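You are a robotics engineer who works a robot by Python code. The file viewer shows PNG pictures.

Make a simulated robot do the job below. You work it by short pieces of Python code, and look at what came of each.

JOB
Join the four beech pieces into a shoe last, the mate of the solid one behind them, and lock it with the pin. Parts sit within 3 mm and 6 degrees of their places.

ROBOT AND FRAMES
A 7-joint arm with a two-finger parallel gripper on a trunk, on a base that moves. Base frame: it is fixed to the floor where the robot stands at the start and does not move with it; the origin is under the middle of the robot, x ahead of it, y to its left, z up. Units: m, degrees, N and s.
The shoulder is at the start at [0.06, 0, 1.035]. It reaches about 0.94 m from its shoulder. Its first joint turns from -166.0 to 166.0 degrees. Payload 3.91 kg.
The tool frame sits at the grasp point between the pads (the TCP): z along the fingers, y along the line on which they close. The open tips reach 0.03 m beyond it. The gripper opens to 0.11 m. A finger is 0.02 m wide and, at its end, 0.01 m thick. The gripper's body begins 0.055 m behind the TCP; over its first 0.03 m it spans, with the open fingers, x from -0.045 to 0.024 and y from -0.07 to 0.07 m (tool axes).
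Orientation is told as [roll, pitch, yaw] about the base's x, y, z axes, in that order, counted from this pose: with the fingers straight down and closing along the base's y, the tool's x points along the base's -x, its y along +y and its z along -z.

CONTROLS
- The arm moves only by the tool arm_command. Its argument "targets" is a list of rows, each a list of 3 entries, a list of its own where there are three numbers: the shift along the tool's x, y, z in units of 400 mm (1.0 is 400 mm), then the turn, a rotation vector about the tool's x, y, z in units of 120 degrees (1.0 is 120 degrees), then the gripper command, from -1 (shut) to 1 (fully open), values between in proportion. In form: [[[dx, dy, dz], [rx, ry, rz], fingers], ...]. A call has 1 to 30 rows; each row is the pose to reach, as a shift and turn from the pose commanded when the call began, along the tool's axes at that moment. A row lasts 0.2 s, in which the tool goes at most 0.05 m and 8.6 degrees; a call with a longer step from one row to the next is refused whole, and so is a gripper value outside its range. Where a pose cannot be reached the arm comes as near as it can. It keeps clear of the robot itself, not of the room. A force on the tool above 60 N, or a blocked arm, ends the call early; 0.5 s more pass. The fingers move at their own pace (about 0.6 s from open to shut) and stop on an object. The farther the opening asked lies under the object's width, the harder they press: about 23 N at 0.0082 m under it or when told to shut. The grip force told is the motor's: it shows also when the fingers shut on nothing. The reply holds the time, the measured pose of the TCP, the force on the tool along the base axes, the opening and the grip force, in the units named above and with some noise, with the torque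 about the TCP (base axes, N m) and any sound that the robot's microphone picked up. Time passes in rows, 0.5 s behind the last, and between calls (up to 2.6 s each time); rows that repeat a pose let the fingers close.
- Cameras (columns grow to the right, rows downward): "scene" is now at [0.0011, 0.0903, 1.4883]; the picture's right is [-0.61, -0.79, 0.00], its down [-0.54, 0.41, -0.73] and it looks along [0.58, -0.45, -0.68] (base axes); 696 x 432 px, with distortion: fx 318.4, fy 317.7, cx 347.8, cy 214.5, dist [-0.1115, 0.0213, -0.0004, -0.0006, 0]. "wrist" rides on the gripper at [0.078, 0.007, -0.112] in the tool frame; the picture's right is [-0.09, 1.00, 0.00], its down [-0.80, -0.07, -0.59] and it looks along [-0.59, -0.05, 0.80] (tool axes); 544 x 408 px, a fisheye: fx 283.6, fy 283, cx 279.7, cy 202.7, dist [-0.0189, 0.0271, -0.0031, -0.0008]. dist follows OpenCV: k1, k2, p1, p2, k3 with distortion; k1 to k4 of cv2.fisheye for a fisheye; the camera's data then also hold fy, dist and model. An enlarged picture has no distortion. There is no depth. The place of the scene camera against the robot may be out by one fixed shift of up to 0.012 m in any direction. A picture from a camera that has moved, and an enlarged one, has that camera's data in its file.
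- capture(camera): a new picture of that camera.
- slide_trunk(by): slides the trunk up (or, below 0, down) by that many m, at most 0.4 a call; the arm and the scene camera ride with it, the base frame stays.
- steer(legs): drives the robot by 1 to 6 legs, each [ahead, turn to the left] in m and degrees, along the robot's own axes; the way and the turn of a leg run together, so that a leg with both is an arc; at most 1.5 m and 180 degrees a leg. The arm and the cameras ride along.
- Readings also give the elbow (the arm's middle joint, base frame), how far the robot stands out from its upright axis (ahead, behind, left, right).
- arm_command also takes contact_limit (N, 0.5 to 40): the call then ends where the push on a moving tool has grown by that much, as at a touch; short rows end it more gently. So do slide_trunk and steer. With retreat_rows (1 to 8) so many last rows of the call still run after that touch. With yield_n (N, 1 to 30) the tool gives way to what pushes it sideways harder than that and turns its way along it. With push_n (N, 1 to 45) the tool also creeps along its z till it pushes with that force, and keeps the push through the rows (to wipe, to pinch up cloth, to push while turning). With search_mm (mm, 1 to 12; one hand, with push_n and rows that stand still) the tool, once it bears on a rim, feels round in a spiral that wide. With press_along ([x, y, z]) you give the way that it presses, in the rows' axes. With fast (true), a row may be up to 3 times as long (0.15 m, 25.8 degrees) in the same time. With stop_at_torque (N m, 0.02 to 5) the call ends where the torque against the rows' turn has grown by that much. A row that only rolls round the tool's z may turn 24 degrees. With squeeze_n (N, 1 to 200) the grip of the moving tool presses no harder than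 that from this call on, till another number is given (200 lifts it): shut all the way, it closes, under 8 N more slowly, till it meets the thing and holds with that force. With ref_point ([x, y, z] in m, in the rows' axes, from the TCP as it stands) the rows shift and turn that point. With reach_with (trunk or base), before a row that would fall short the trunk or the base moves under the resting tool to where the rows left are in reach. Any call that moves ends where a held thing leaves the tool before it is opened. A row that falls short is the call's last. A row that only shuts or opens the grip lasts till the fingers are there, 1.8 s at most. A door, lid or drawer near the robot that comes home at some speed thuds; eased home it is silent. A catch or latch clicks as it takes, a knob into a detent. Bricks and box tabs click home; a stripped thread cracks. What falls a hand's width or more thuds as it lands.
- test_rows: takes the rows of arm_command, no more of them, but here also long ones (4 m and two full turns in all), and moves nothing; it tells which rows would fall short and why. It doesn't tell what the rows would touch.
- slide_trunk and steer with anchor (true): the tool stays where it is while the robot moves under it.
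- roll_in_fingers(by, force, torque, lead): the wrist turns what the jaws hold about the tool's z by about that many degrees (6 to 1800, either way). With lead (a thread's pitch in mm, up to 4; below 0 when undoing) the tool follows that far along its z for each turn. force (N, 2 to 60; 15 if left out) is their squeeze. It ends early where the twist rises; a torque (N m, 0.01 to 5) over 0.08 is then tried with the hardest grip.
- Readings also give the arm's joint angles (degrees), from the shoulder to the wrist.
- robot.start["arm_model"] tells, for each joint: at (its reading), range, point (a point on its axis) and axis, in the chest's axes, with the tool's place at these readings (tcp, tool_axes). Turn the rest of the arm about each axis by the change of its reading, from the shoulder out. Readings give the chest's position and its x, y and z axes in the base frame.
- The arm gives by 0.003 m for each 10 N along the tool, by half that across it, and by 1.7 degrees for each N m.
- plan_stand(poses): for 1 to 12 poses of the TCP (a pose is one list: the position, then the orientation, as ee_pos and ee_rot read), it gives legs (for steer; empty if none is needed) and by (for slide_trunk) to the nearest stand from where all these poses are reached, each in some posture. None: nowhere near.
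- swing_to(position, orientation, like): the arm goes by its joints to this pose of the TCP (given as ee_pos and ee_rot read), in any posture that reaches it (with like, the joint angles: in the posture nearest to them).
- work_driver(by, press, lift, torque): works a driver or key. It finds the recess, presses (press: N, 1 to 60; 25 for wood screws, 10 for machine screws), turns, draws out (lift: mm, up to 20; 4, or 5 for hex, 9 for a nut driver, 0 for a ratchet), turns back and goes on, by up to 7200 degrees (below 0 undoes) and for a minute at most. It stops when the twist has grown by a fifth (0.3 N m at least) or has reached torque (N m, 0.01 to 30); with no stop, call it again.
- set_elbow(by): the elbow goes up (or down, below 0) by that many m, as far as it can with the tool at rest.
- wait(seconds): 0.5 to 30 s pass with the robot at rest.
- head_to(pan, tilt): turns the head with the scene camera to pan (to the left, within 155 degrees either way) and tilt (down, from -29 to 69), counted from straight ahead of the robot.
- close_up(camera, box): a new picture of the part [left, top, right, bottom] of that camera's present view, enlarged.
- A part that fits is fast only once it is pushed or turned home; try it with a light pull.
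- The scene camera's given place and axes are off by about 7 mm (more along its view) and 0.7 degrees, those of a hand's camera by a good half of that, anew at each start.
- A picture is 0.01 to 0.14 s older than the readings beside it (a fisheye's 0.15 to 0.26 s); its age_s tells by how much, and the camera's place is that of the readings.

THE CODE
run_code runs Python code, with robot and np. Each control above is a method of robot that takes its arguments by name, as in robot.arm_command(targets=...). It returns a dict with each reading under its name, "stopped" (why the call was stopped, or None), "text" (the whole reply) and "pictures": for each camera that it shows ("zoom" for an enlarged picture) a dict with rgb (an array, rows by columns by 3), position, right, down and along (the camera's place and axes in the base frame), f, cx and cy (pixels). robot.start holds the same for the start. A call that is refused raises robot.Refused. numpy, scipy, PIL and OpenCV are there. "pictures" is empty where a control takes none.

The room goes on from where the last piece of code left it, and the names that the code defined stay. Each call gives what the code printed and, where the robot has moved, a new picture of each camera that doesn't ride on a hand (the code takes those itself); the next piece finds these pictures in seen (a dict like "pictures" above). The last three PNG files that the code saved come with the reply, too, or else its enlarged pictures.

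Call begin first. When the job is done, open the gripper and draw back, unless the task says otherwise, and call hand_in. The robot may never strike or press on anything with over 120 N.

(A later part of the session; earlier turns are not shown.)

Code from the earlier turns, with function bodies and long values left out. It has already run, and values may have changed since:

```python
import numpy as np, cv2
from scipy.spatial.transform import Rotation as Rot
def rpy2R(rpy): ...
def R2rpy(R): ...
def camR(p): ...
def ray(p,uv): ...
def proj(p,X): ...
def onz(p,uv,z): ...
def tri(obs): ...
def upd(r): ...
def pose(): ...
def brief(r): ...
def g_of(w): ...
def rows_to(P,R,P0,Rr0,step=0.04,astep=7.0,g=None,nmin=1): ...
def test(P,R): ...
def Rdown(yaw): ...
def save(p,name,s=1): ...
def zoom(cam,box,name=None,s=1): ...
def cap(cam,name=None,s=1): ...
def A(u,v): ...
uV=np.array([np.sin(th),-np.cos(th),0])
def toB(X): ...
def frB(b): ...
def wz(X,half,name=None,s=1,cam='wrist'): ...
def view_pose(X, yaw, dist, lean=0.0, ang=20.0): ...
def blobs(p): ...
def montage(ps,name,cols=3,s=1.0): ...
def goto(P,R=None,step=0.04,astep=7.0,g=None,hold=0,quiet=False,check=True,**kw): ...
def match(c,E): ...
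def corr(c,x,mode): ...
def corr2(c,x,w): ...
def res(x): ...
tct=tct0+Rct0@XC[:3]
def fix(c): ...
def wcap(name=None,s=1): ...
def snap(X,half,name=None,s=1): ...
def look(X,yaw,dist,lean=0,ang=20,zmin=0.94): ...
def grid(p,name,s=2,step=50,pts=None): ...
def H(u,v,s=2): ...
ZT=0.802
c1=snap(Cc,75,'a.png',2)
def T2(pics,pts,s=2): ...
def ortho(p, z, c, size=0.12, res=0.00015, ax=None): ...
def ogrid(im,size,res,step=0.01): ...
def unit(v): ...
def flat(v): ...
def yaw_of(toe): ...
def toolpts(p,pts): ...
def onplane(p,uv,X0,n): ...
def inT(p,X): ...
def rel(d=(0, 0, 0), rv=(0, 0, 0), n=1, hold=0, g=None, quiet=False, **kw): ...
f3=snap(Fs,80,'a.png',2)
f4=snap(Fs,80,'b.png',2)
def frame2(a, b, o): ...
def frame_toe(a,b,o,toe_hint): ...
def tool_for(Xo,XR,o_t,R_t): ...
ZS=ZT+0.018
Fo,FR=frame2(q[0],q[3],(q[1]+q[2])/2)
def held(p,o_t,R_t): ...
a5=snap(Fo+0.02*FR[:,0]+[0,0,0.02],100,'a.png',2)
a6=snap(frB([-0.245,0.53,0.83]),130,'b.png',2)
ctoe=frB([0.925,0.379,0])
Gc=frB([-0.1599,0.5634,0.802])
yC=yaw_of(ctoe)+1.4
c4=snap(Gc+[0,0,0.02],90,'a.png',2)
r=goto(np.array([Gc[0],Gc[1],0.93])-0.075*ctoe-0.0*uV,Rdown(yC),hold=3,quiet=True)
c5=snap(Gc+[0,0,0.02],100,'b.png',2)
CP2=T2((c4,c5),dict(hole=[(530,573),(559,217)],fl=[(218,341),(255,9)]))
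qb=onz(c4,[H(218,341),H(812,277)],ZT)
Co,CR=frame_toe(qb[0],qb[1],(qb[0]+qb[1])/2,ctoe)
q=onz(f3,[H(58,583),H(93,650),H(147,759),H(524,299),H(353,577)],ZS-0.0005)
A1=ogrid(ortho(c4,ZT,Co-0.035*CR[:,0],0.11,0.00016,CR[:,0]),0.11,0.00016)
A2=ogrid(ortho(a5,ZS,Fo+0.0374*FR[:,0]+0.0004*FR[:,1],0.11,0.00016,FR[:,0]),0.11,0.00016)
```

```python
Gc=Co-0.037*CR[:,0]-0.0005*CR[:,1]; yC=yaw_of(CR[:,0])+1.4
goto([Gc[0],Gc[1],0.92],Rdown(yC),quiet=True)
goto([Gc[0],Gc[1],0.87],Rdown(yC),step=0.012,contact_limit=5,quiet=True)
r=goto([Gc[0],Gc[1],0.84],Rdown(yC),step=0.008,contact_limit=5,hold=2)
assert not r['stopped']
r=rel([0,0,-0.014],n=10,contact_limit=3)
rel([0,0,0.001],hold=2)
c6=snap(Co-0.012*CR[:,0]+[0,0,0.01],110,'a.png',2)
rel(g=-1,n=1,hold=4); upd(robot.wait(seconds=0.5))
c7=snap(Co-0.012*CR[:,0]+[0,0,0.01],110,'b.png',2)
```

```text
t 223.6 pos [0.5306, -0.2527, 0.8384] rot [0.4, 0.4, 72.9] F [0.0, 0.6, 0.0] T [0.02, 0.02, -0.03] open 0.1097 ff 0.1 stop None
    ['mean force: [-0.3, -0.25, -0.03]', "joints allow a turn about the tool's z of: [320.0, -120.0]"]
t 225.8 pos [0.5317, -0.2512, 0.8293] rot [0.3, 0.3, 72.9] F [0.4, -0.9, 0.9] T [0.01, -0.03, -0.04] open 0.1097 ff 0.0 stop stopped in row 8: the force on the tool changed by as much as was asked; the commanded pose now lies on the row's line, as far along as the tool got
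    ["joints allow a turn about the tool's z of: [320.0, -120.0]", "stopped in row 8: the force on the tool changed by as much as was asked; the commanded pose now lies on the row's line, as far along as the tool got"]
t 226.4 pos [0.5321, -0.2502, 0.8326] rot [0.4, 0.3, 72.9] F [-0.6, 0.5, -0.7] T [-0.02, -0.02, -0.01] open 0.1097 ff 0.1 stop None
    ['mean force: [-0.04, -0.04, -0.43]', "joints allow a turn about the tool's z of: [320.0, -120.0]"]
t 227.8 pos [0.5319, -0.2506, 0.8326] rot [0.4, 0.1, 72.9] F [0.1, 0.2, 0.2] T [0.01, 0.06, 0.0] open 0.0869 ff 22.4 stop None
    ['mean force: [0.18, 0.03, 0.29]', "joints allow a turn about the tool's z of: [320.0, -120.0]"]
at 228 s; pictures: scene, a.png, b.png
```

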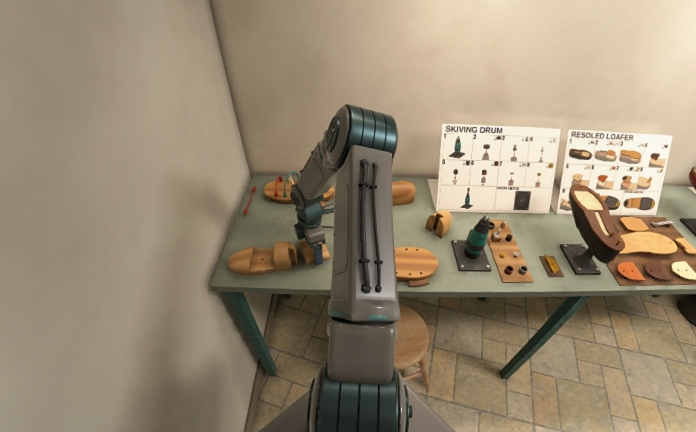

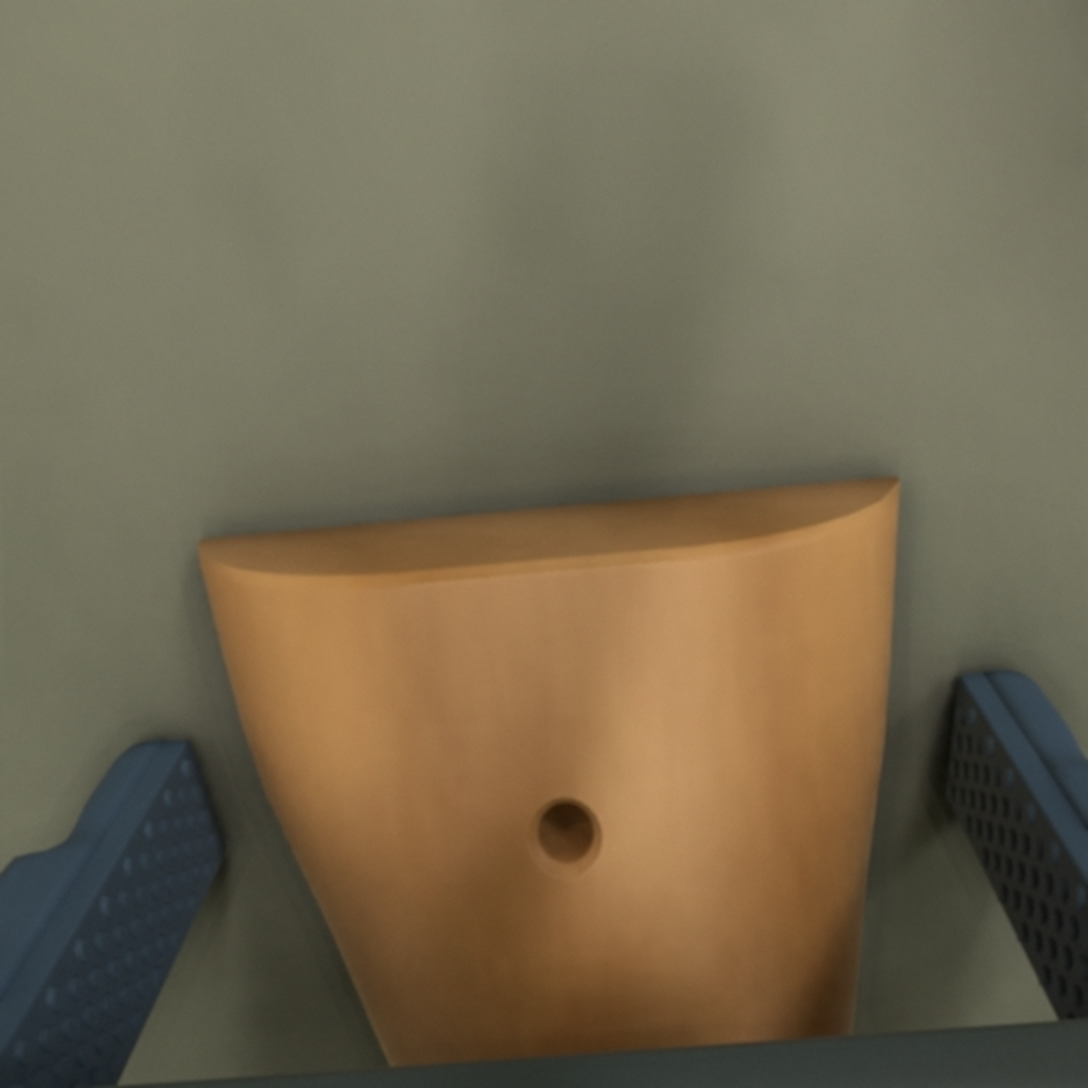

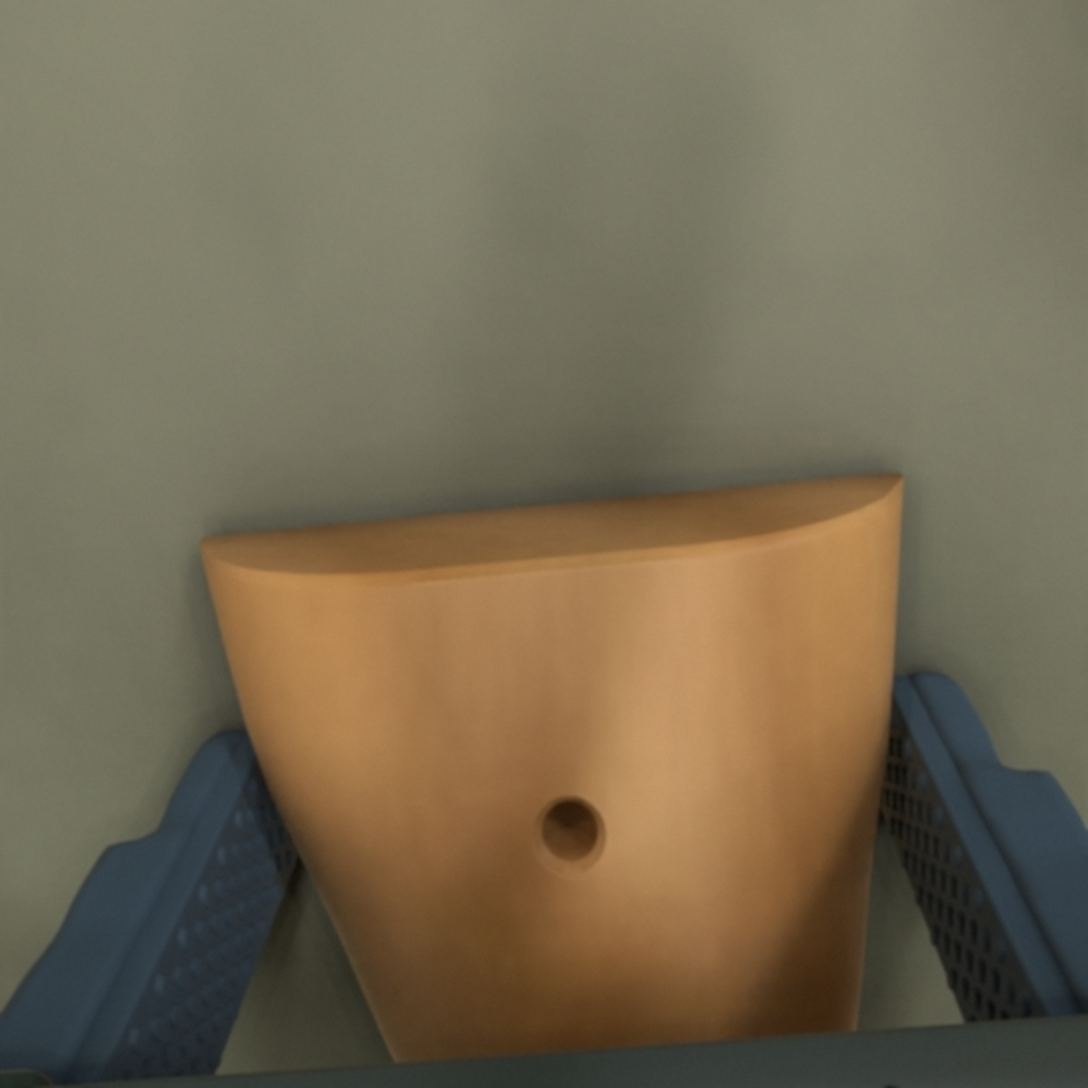

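```python
qb=onz(c7,[H(201,541),H(902,474)],ZT)
Co,CR=frame_toe(qb[0],qb[1],(qb[0]+qb[1])/2,ctoe); print(((qb-Co)@CR*1e3).round(2),((onz(c7,H(569,836),ZT+0.029)-Co)@CR*1e3).round(2))
C_o=inT(c7,Co); C_R=c7['T_R'].T@CR; print(C_o,Rot.from_matrix(C_R@np.diag([1,-1,-1.])).as_rotvec(degrees=True),c7['T_p'])
CUV=proj(wcap(),Co-0.012*CR[:,0]+[0,0,0.01]); 
def snapuv(uv,half,name=None,s=1):
    cx=np.clip(uv[0],half,544-half); cy=np.clip(uv[1],half,408-half)
    z=zoom('wrist',[cx-half,cy-half,cx+half,cy+half],name,s); z['ee_pos'],z['ee_R']=pose(); return fix(z)
rel(0.004*CR[:,0]+[0,0,0.012],n=5,hold=2)
rel(0.008*CR[:,0]+[0,0,0.085],n=10,hold=3)
c8=snapuv(CUV,110)
Ch,CRh=held(c8,C_o,C_R)
grid(c8,'a.png',2,pts=proj(c8,Ch+np.array([[0,0.0442,0],[0,-0.0442,0],[-0.0295,-0.0003,0.029]])@CRh.T))
```

```text
[[  0.    43.78   0.  ]
 [  0.   -43.78   0.  ]] [-29.81   0.32  29.  ]
[0.0369 0.0008 0.0299] [ 0.4025 -0.0512  1.3224] [ 0.5313 -0.2507  0.8319]
t 229.8 pos [0.5307, -0.2559, 0.8435] rot [0.3, -0.2, 72.9] F [-0.2, 1.3, -1.4] T [-0.02, 0.01, 0.02] open 0.0869 ff 23.1 stop None
    ['mean force: [0.14, -0.09, -1.56]', "joints allow a turn about the tool's z of: [320.0, -120.0]"]
t 232.5 pos [0.5288, -0.2625, 0.9288] rot [0.3, -0.2, 72.9] F [-0.3, 0.3, -1.9] T [-0.06, 0.03, 0.01] open 0.0869 ff 22.9 stop None
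    ['mean force: [0.15, 0.1, -1.19]', "joints allow a turn about the tool's z of: [320.0, -110.0]"]
at 233 s; pictures: scene, a.png
```

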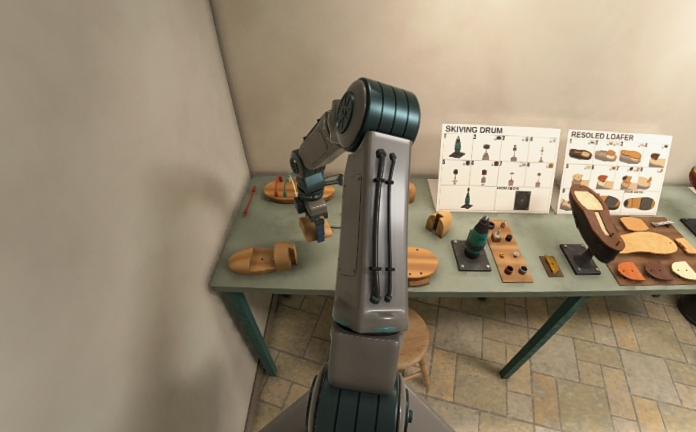

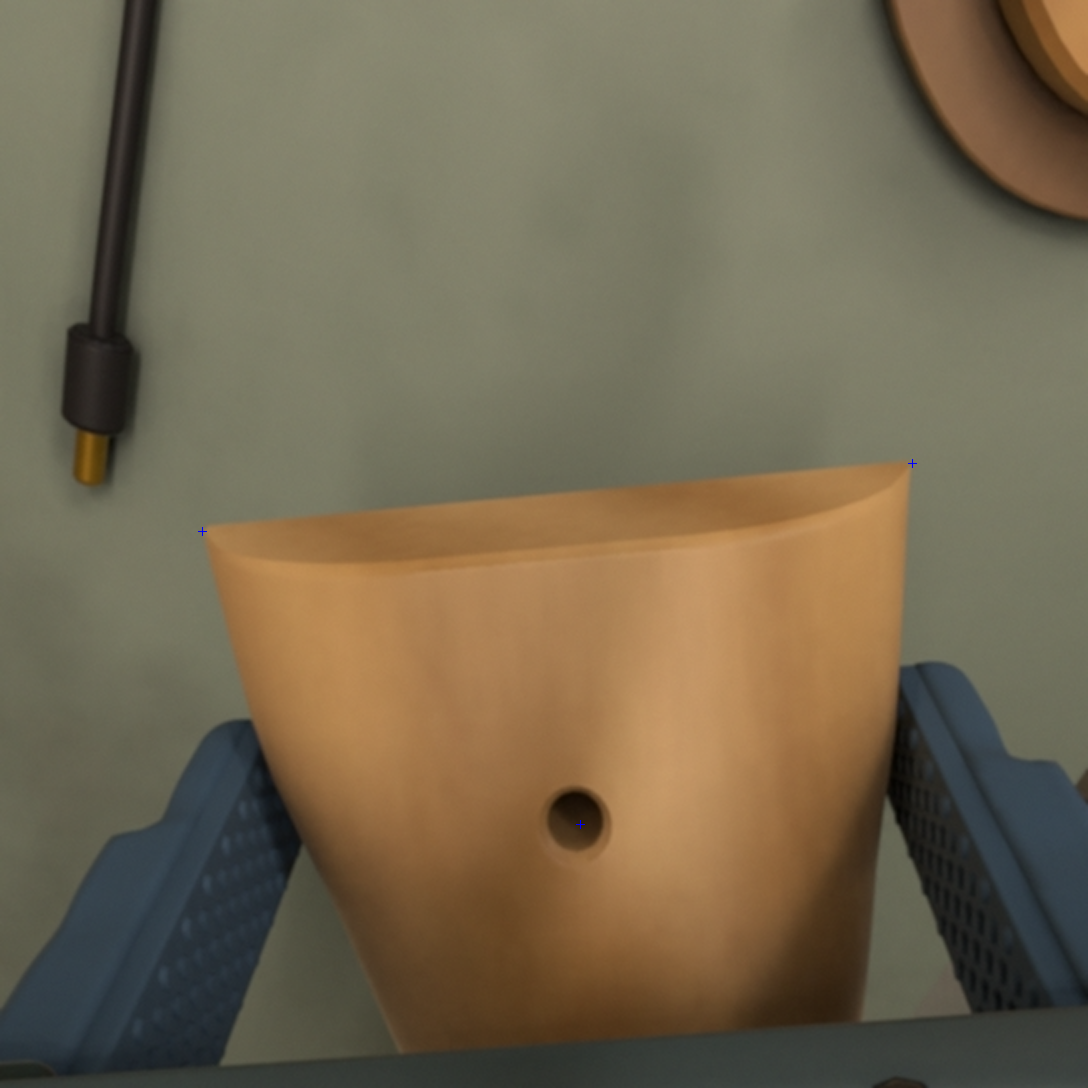

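```python
Fo2=Fo+FR@np.array([0.0001,-0.0024,0])
Ct=Fo2+FR@np.array([0.0724,0.003,0.018])
P,R=tool_for(Ct+0.006*FR[:,0],FR,C_o,C_R); print(toB(P),R2rpy(R))
goto(frB([-0.19,0.55,0.94]),Rdown(-30),astep=6,quiet=True)
goto(frB([-0.25,0.53,0.94]),R,astep=6,quiet=True)
r=goto(P+[0,0,0.075],R,step=0.015,hold=3); upd(robot.wait(seconds=0.5)); print(r['joint angles'],toB(np.array(r['elbow'])))
b1=snapuv(CUV,130)
Ch,CRh=held(b1,C_o,C_R)
grid(b1,'a.png',2,pts=proj(b1,np.r_[Ch+np.array([[0,0.0442,0],[0,-0.0442,0]])@CRh.T,Ct+np.array([[0,0.0438,0],[0,-0.0438,0]])@FR.T]))
```

```text
[-0.3047  0.5235  0.8499] [   0.4031    0.0466 -130.5601]
t 241.8 pos [0.5936, -0.1137, 0.9233] rot [0.2, 0.0, -130.2] F [0.1, 0.2, -1.3] T [0.02, 0.0, 0.03] open 0.0869 ff 22.5 stop None
    ['mean force: [0.33, 0.01, -1.6]', "joints allow a turn about the tool's z of: [100.0, -330.0]"]
[-2.7, 44.5, -20.8, 96.0, 21.3, 43.2, 102.0] [-0.2313  0.2675  1.359 ]
at 242 s; pictures: scene, a.png
```

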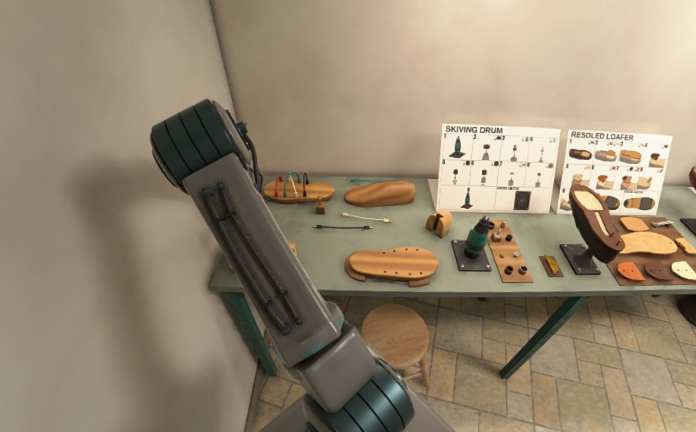

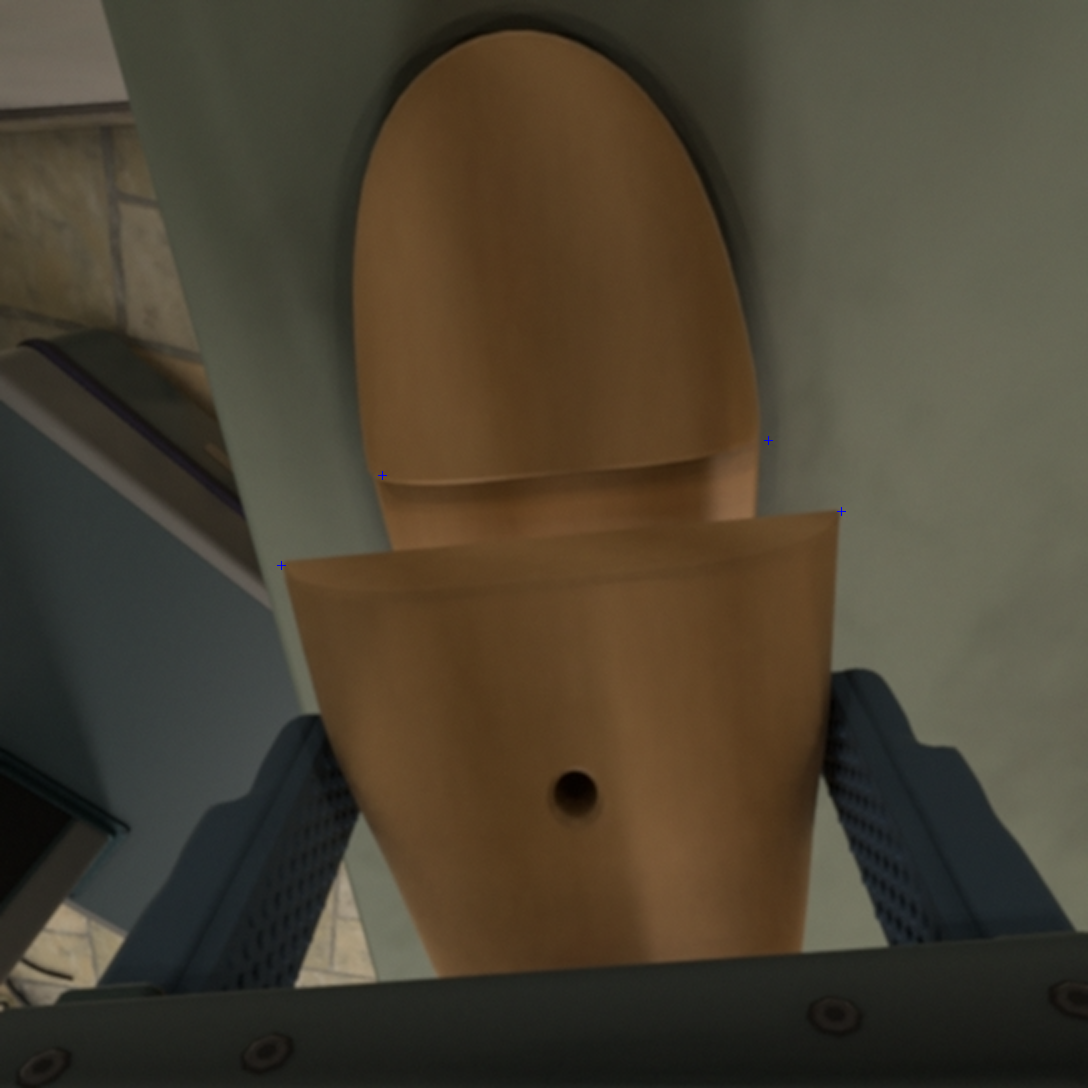

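```python
print('wall top',((onplane(f4,[H(550,781),H(400,793),H(700,760)],Fo+0.0724*FR[:,0],FR[:,0])-Fo)@FR*1e3).round(1))
Ch,CRh=held(b1,C_o,C_R); print('cap',((Ch-Ct)@FR*1e3).round(2))
rel(FR@np.array([-0.002,0.0015,0])+[0,0,-0.025],n=5,contact_limit=3,quiet=True)
rel([0,0,-0.020],n=8,contact_limit=3,hold=2); upd(robot.wait(seconds=0.5))
b2=snapuv(CUV,110)
Ch,CRh=held(b2,C_o,C_R); print('cap',((Ch-Ct)@FR*1e3).round(2),Rot.from_matrix(FR.T@CRh).as_rotvec(degrees=True))
grid(b2,'a.png',2,pts=proj(b2,np.r_[Ch+np.array([[0,0.0438,0],[0,-0.0438,0]])@CRh.T,Ct+np.array([[0,0.0438,0],[0,-0.0438,0]])@FR.T]))
```

```text
wall top [[ 72.4   2.4  39.2]
 [ 72.4 -19.4  38. ]
 [ 72.4  23.9  38.5]]
cap [ 4.61  1.18 73.56]
t 246.0 pos [0.591, -0.1132, 0.8805] rot [0.2, 0.0, -130.2] F [-0.3, 0.0, -1.2] T [0.02, -0.02, 0.0] open 0.0869 ff 23.5 stop None
    ['mean force: [0.24, -0.02, -1.5]', "joints allow a turn about the tool's z of: [100.0, -340.0]"]
cap [ 2.81  3.2  30.35] [0.2097 0.0223 0.3465]
at 247 s; pictures: scene, a.png
```

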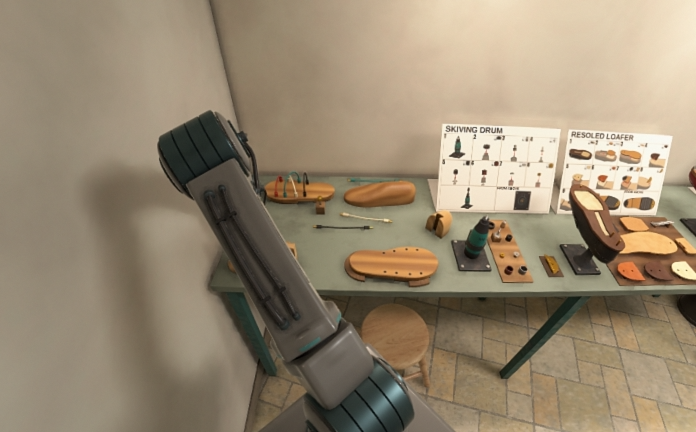

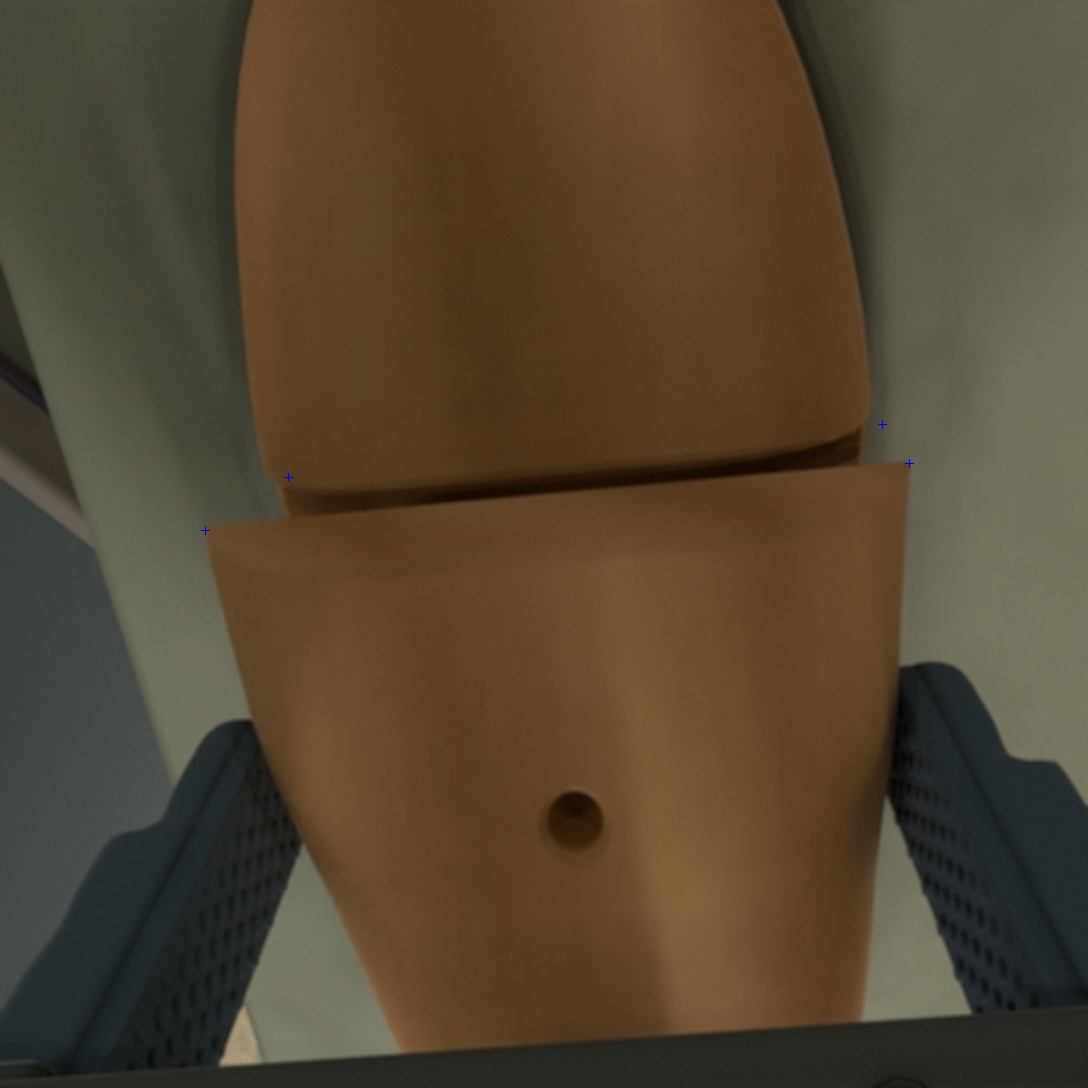

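```python
def enh(p,gain=2.2):
    q=dict(p); im=p['rgb'].astype(np.float32)/255; q['rgb']=(np.clip(im*gain,0,1)**0.9*255).astype(np.uint8); return q
q=onz(b2,[H(277,482),H(863,424)],ZS); print(((q-Ch)@CRh*1e3).round(2))
q=onz(b2,[H(440,484),H(560,474),H(700,460)],ZT+0.039); print(((q-Ch)@CRh*1e3).round(2))
q=onplane(b2,[H(206,526),H(910,461)],Ch,CRh[:,2]); print(((q-Ch)@CRh*1e3).round(2))
rel(FR@np.array([-0.0015,0,0])+[0,0,-0.0062],n=4,contact_limit=3,hold=2); upd(robot.wait(seconds=0.5))
b3=snapuv(CUV,110)
Ch,CRh=held(b3,C_o,C_R); print('cap',((Ch-Ct)@FR*1e3).round(2),Rot.from_matrix(FR.T@CRh).as_rotvec(degrees=True))
grid(enh(b3),'a.png',2)
```

```text
[[ -3.12  42.26 -30.51]
 [ -2.87 -44.32 -30.19]]
[[  0.23  15.06  -9.41]
 [  0.05  -0.72  -9.35]
 [  0.13 -18.99  -9.28]]
[[  0.51  43.56   0.  ]
 [  0.23 -43.91  -0.  ]]
t 247.9 pos [0.5902, -0.1151, 0.8735] rot [0.2, 0.0, -130.2] F [0.0, 0.0, -2.1] T [0.0, 0.05, -0.01] open 0.0869 ff 22.7 stop None
    ['mean force: [0.1, -0.21, -1.62]', "joints allow a turn about the tool's z of: [100.0, -340.0]"]
cap [ 1.15  2.15 23.46] [0.1264 0.0478 0.3607]
at 248 s; pictures: scene, a.png
```

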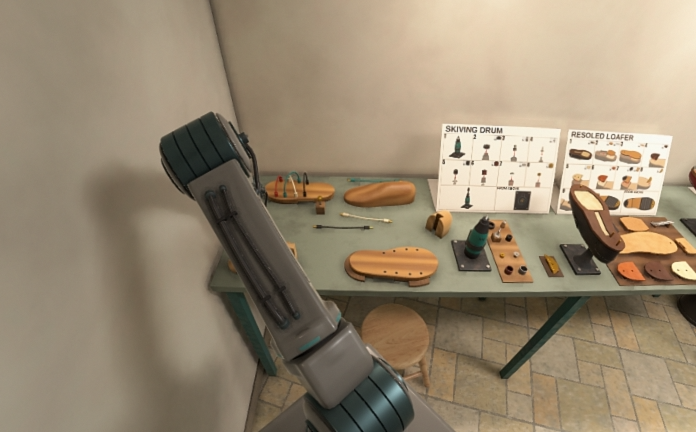

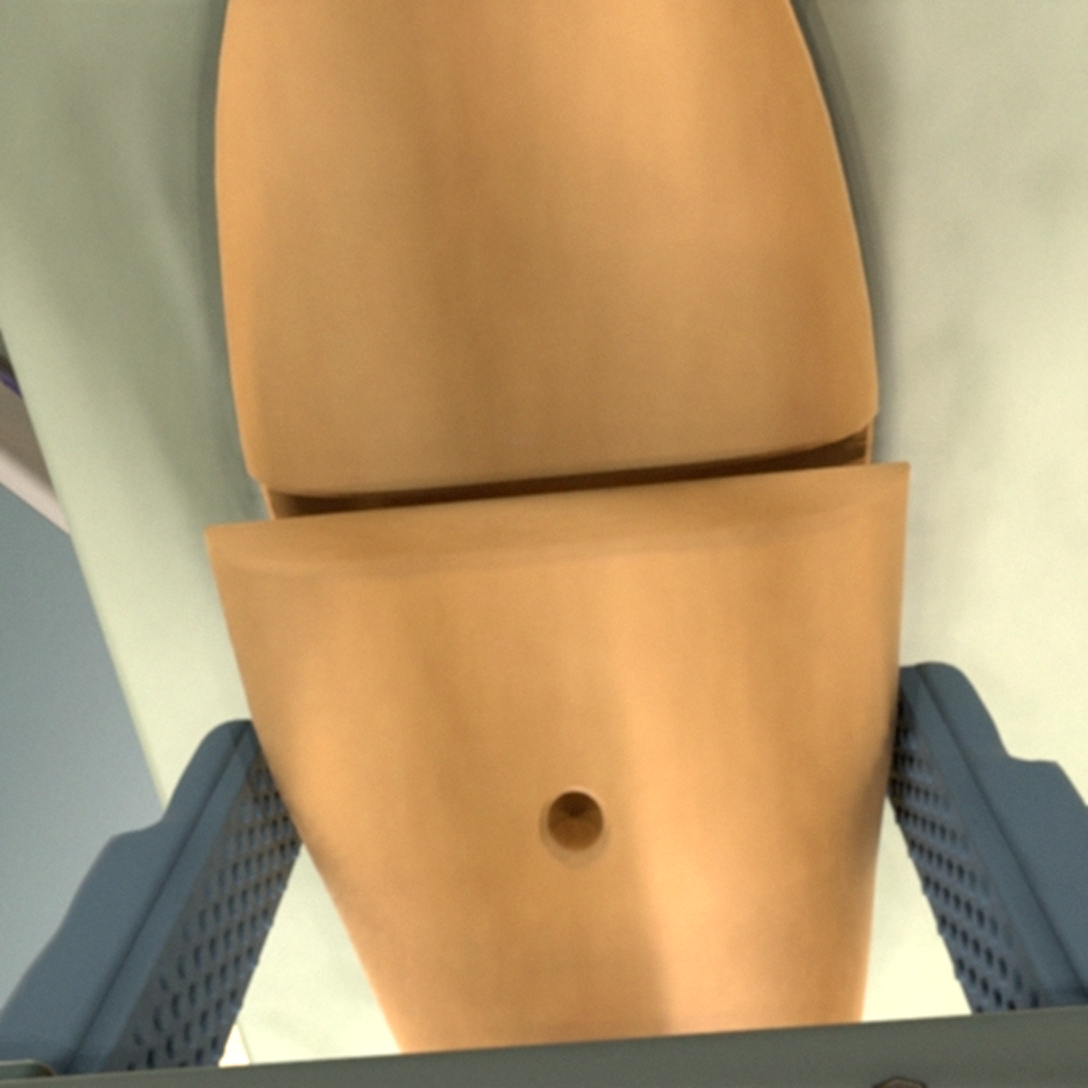

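```python
q=onz(b3,[H(263,489),H(273,516),H(873,428),H(868,461)],ZS-0.001); print(((q-Ch)@CRh*1e3).round(2))
q2=onz(b3,[H(330,497),H(440,493),H(560,480),H(700,464)],ZT+0.039); print(((q2-Ch)@CRh*1e3).round(2))
dy=((q-Ch)@CRh)[:,1].mean()+0.00017; print('dy',dy)
rel(CRh@np.array([0,dy,0]),hold=1,quiet=True)
r=rel([0,0,-0.010],n=10,contact_limit=3,hold=2); upd(robot.wait(seconds=0.5))
b4=snapuv(CUV,110)
Ch,CRh=held(b4,C_o,C_R); print('cap',((Ch-Ct)@FR*1e3).round(2),Rot.from_matrix(FR.T@CRh).as_rotvec(degrees=True))
grid(enh(b4),'a.png',2)
```

```text
[[ -2.32  42.78 -24.56]
 [ -6.24  42.37 -24.56]
 [ -2.   -44.53 -24.37]
 [ -6.47 -44.04 -24.37]]
[[  1.86  28.    -2.52]
 [  1.07  14.2   -2.5 ]
 [  1.26  -0.97  -2.46]
 [  1.58 -18.47  -2.42]]
dy -0.0006852604102124717
t 251.5 pos [0.5909, -0.1148, 0.8634] rot [0.2, 0.0, -130.2] F [1.1, -0.8, -1.6] T [0.0, -0.01, 0.01] open 0.0869 ff 23.1 stop None
    ['mean force: [-0.48, 0.44, -1.54]', "joints allow a turn about the tool's z of: [100.0, -340.0]"]
cap [ 2.03  2.79 13.45] [0.1977 0.0147 0.3471]
at 252 s; pictures: scene, a.png
```

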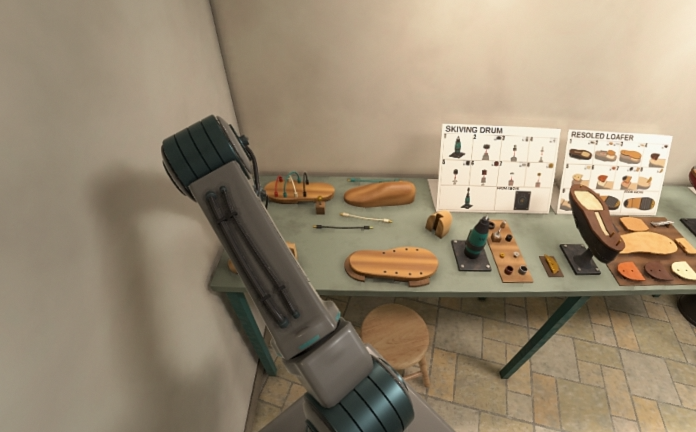

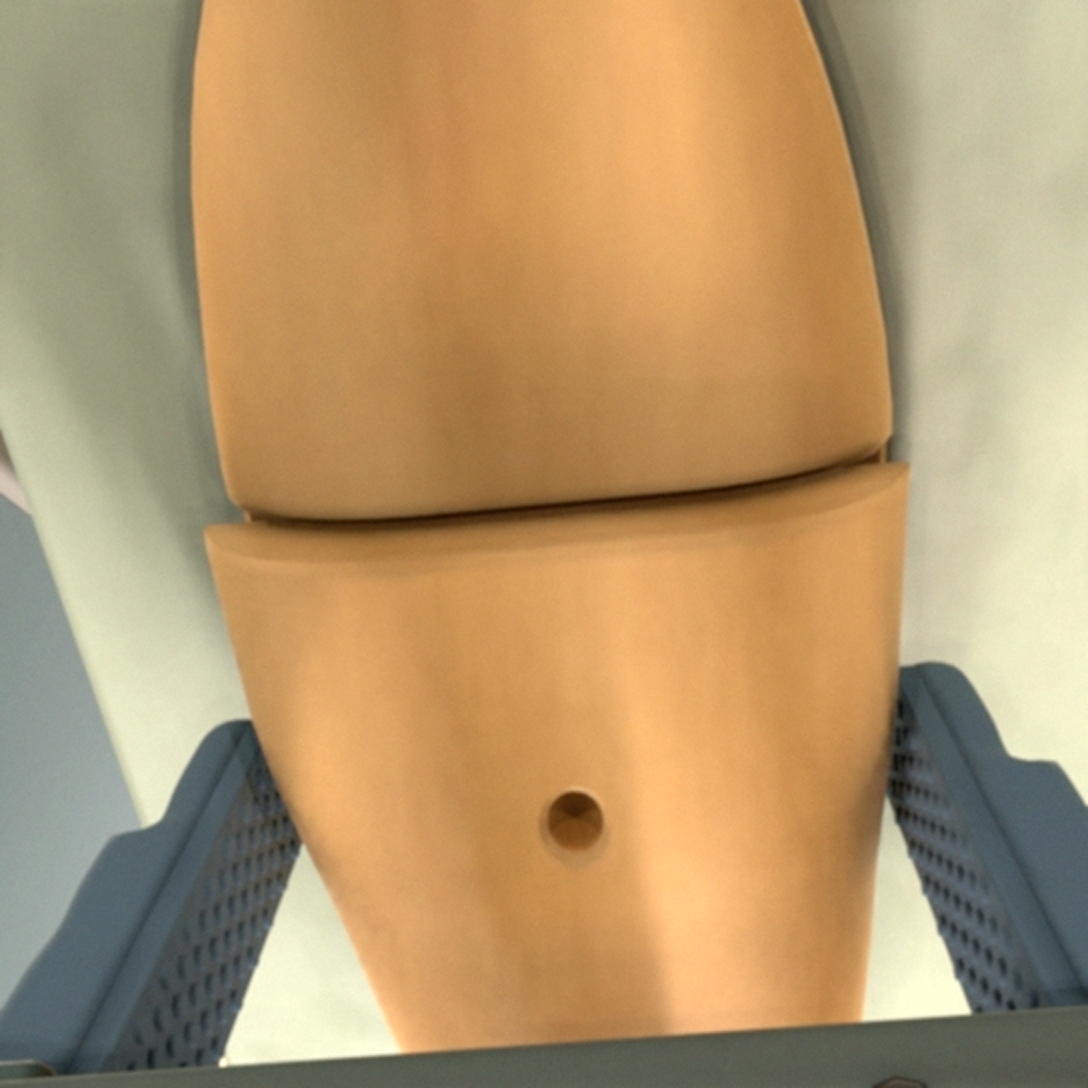

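```python
q=onz(b4,[H(246,521),H(887,460)],ZS-0.001); print(((q-Ch)@CRh*1e3).round(2))
dy=((q-Ch)@CRh)[:,1].mean()+0.00017; print('dy',dy)
r=rel(CRh@np.array([0,dy,0])+[0,0,-0.010],n=10,contact_limit=3,hold=2); upd(robot.wait(seconds=0.5))
b5=snapuv(CUV,110)
Ch,CRh=held(b5,C_o,C_R); print('cap',((Ch-Ct)@FR*1e3).round(2),Rot.from_matrix(FR.T@CRh).as_rotvec(degrees=True))
grid(enh(b5),'a.png',2)
def corners(name):
    p=wcap(); Ch,CRh=held(p,C_o,C_R)
    zs=[snap(Ch+CRh@np.array([-0.002,s*0.0438,0]),34) for s in (1,-1)]
    montage([enh(z) for z in zs],name,2,1.2); return zs
zs=corners('b.png')
```

```text
[[ -3.65  43.21 -14.6 ]
 [ -3.61 -44.41 -14.29]]
dy -0.0004300459125323314
t 254.6 pos [0.5899, -0.116, 0.8533] rot [0.2, 0.0, -130.2] F [-0.3, -1.5, -2.2] T [0.01, -0.01, 0.01] open 0.0869 ff 22.9 stop None
    ['mean force: [-0.17, -0.07, -0.99]', "joints allow a turn about the tool's z of: [100.0, -340.0]"]
cap [1.03 2.27 3.3 ] [0.1521 0.0232 0.3465]
at 255 s; pictures: scene, a.png, b.png
```

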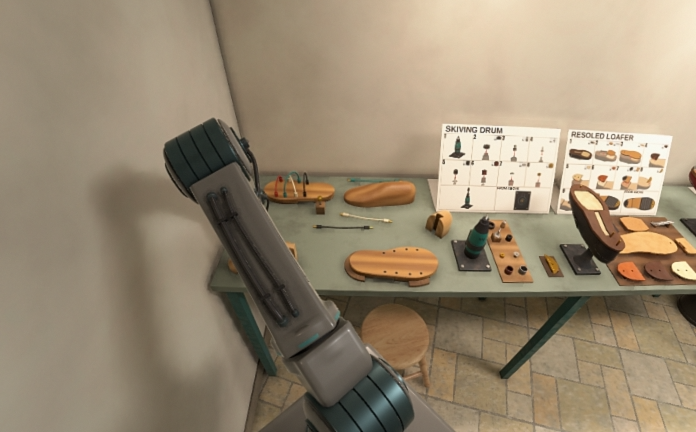

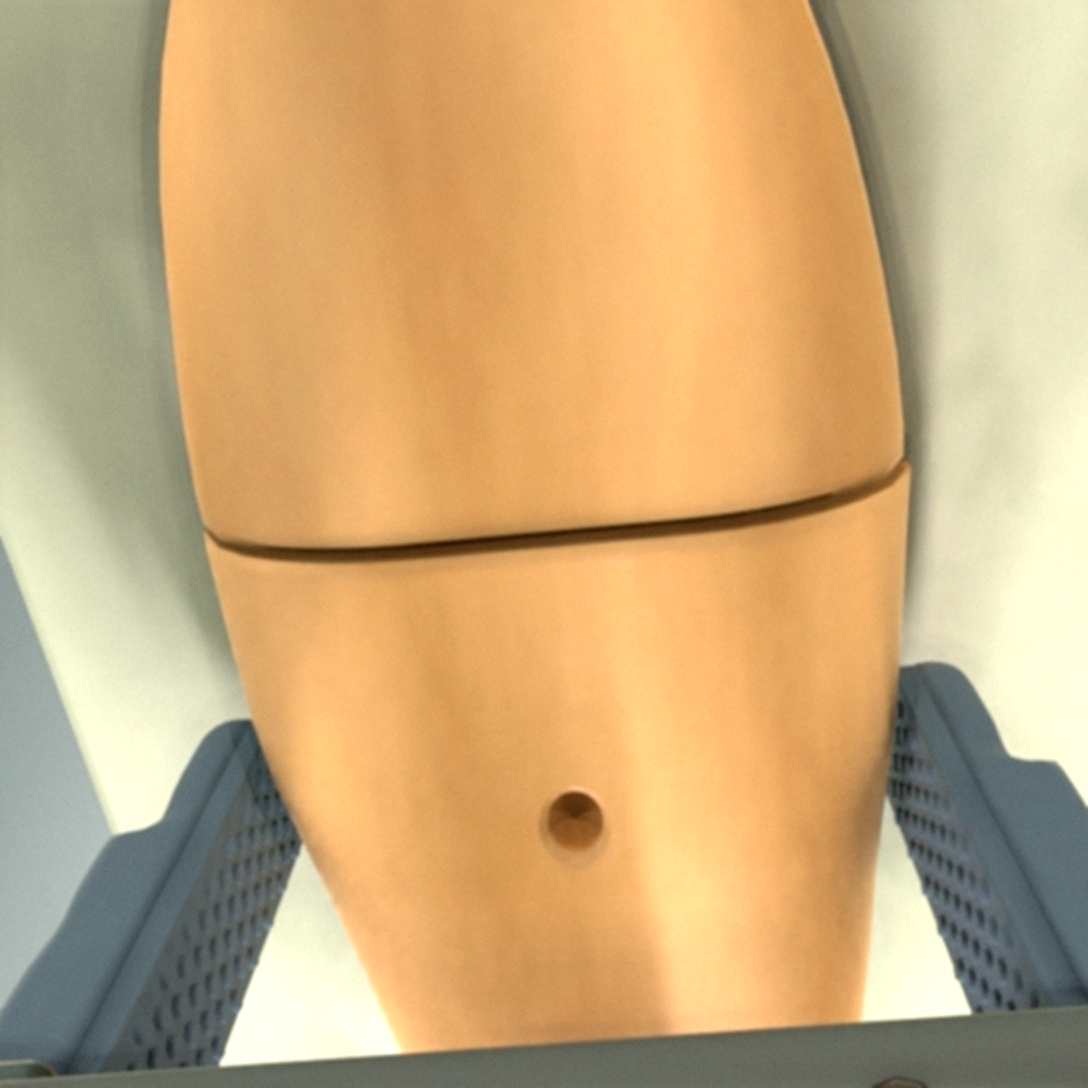

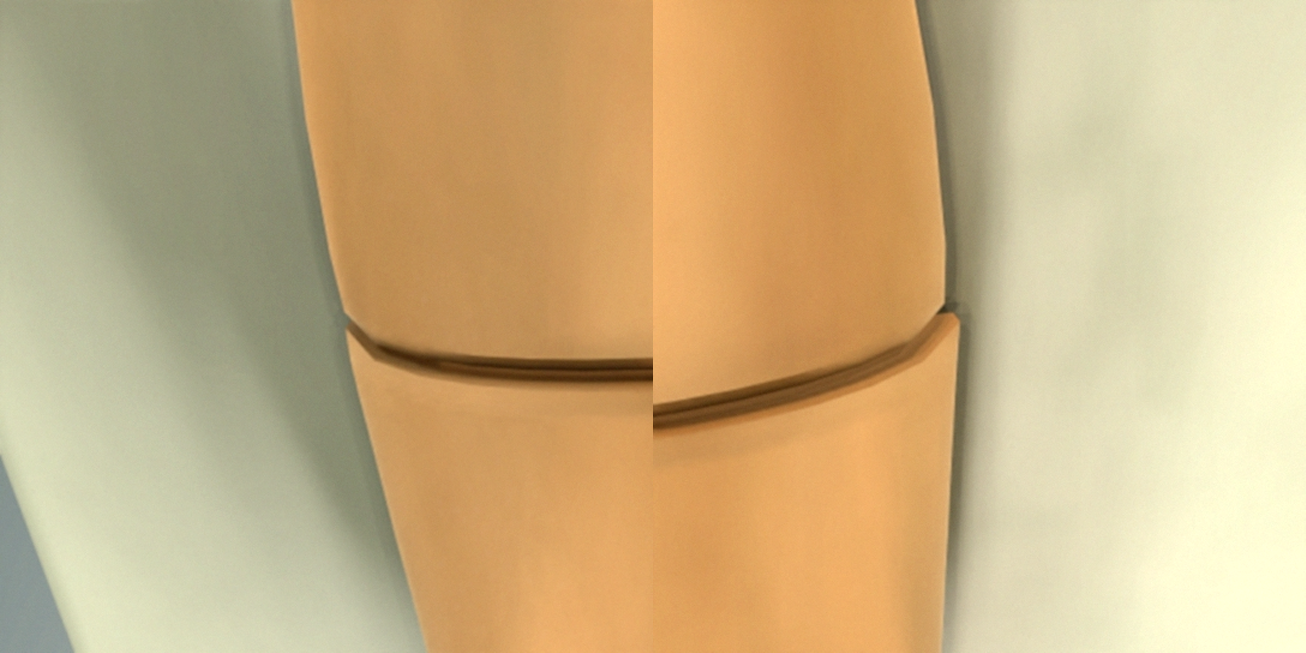

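```python
r=rel(CRh@np.array([0,0.0003,0])+[0,0,-0.0015],n=2,contact_limit=3,hold=1)
r=rel([0,0,-0.006],n=10,contact_limit=4); r=upd(robot.wait(seconds=0.6)); brief(r)
b6=snapuv(CUV,110)
Ch,CRh=held(b6,C_o,C_R); print('cap',((Ch-Ct)@FR*1e3).round(2),Rot.from_matrix(FR.T@CRh).as_rotvec(degrees=True))
grid(enh(b6),'a.png',2)
zs=corners('b.png')
```

```text
t 256.0 pos [0.5902, -0.1166, 0.8516] rot [0.2, 0.0, -130.2] F [-0.5, 0.0, -1.5] T [-0.02, -0.01, 0.02] open 0.0869 ff 23.3 stop None
    ["joints allow a turn about the tool's z of: [100.0, -340.0]"]
t 257.3 pos [0.5901, -0.1166, 0.8512] rot [0.4, 0.1, -130.3] F [-0.9, -1.2, 0.1] T [-0.02, -0.05, 0.05] open 0.0869 ff 22.6 stop stopped in row 4: the force on the tool changed by as much as was asked; the commanded pose now lies on the row's line, as far along as the tool got
    ["joints allow a turn about the tool's z of: [100.0, -340.0]", "stopped in row 4: the force on the tool changed by as much as was asked; the commanded pose now lies on the row's line, as far along as the tool got"]
t 257.9 pos [0.5901, -0.1166, 0.8513] rot [0.4, 0.1, -130.3] F [-0.5, 0.9, 1.1] T [0.0, -0.07, -0.01] open 0.0869 ff 22.7 stop None
    ['mean force: [-0.08, 0.33, 0.68]']
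cap [0.81 2.47 1.41] [ 0.0213 -0.0633  0.3106]
at 258 s; pictures: scene, a.png, b.png
```

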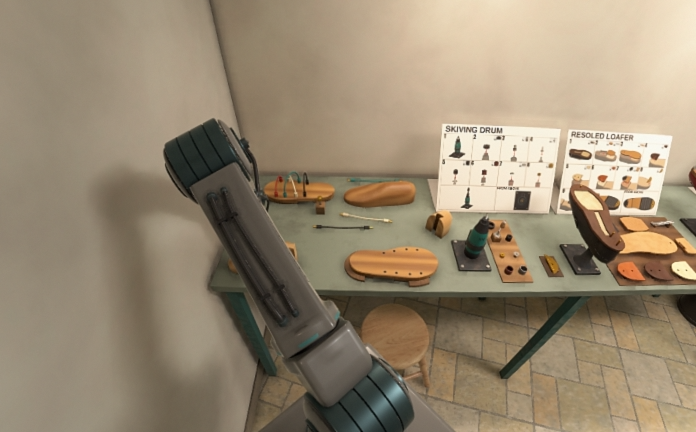

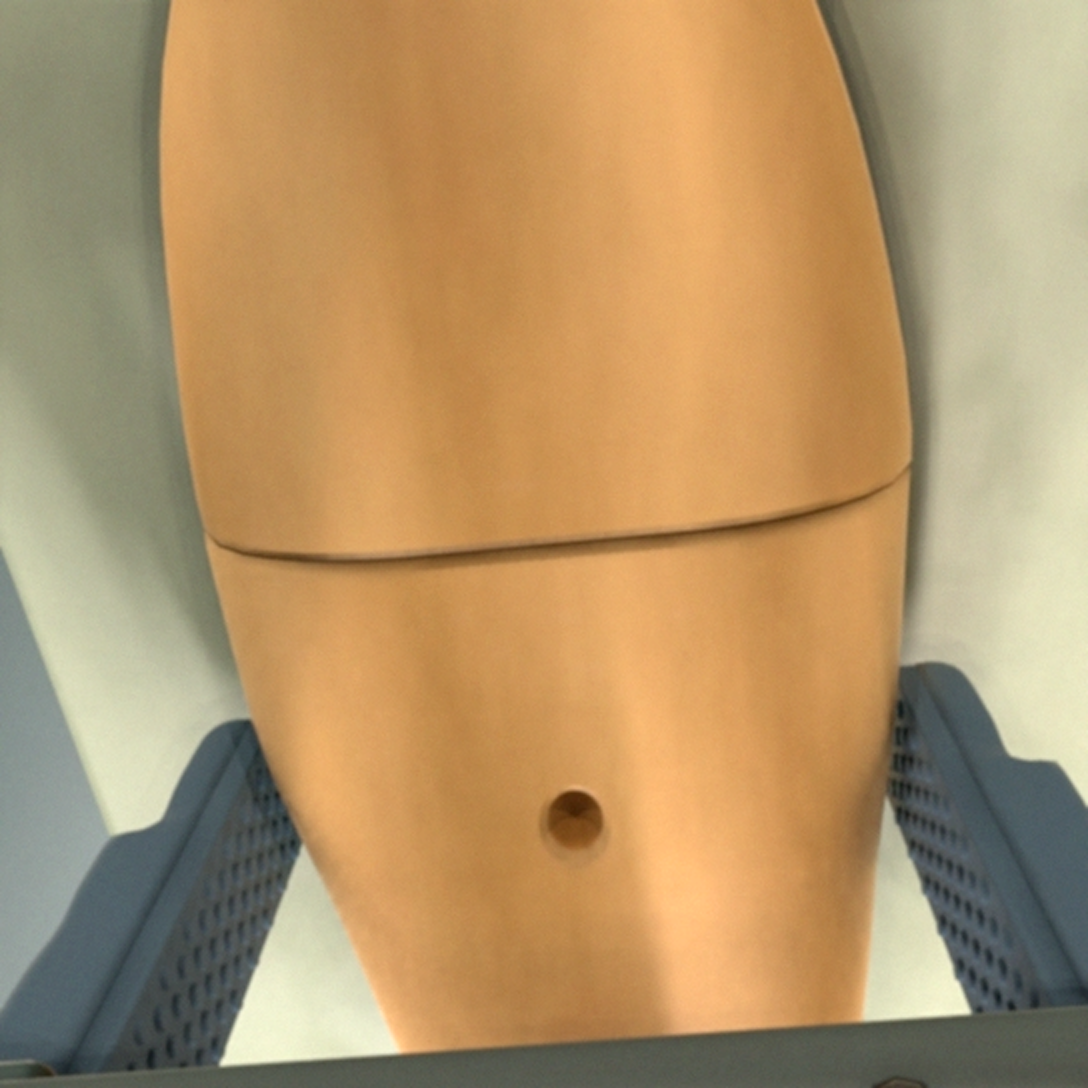

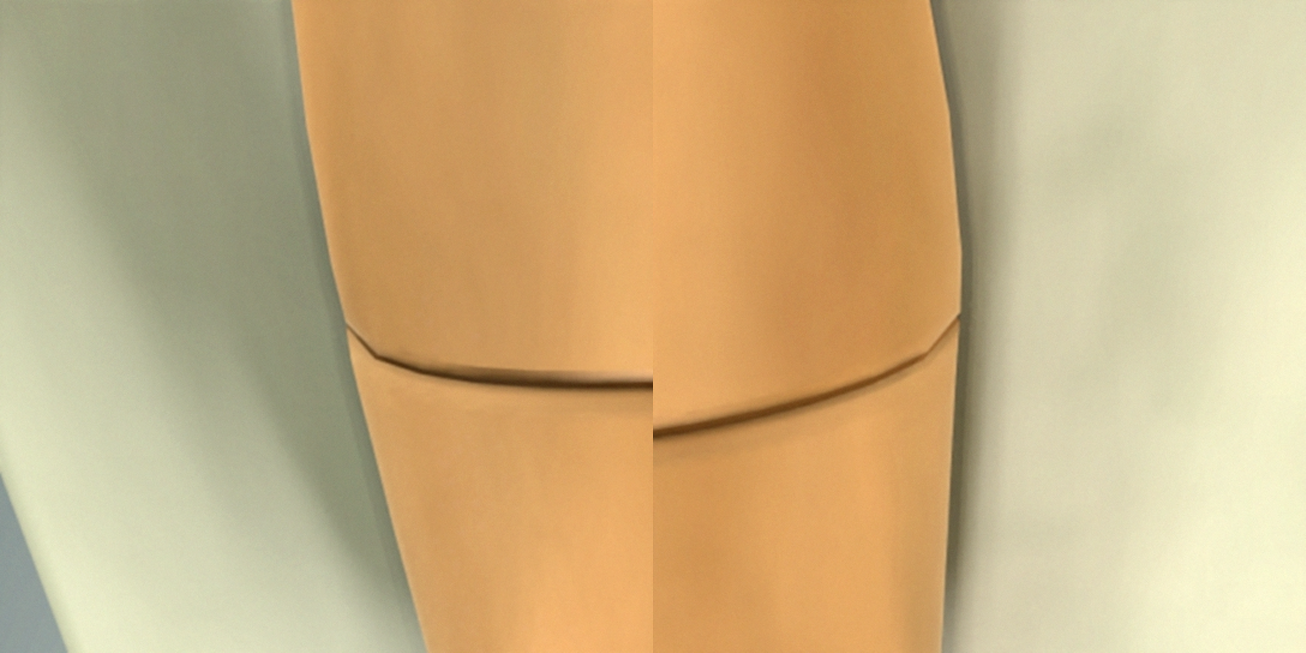

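```python
Hole=Ch+CRh@np.array([-0.0295,0.0,0.029]); print(toB(Hole))
rel(g=1,n=1,hold=3)
rel([0,0,0.08],n=8,hold=1)
def over(X,yaw,dist,lean=12,zmin=0.92):
    R=Rdown(yaw)@Rot.from_euler('y',lean,degrees=True).as_matrix()
    P=np.array(X)+[0,0,dist]-R@tct; assert P[2]>zmin,P
    r=goto(P,R,hold=3,quiet=True); upd(robot.wait(seconds=0.5)); print(toB(P),r['joint angles'])
over(Hole,-125,0.22,10)
d1=snap(Hole,34,'a.png',1.5); print('cam over hole',(d1['position']-Hole)@FR)
d2=snap(Hole,130,'b.png',2)
```

```text
[-0.3069  0.5214  0.8504]
t 259.1 pos [0.5902, -0.1166, 0.8511] rot [0.4, 0.1, -130.3] F [0.0, 0.1, -0.1] T [0.0, -0.02, 0.01] open 0.1099 ff 0.0 stop None
    ['mean force: [0.06, 0.0, 0.09]', "joints allow a turn about the tool's z of: [100.0, -340.0]"]
t 261.1 pos [0.5905, -0.1164, 0.931] rot [0.3, 0.1, -130.2] F [0.3, 0.7, -0.3] T [0.0, -0.01, 0.0] open 0.1099 ff 0.0 stop None
    ["joints allow a turn about the tool's z of: [100.0, -330.0]"]
[-0.2474  0.5167  0.9461] [11.0, 37.1, -13.1, 104.7, 28.1, 40.0, 81.8]
cam over hole [0.0006 0.001  0.2193]
at 263 s; pictures: scene, a.png, b.png
```

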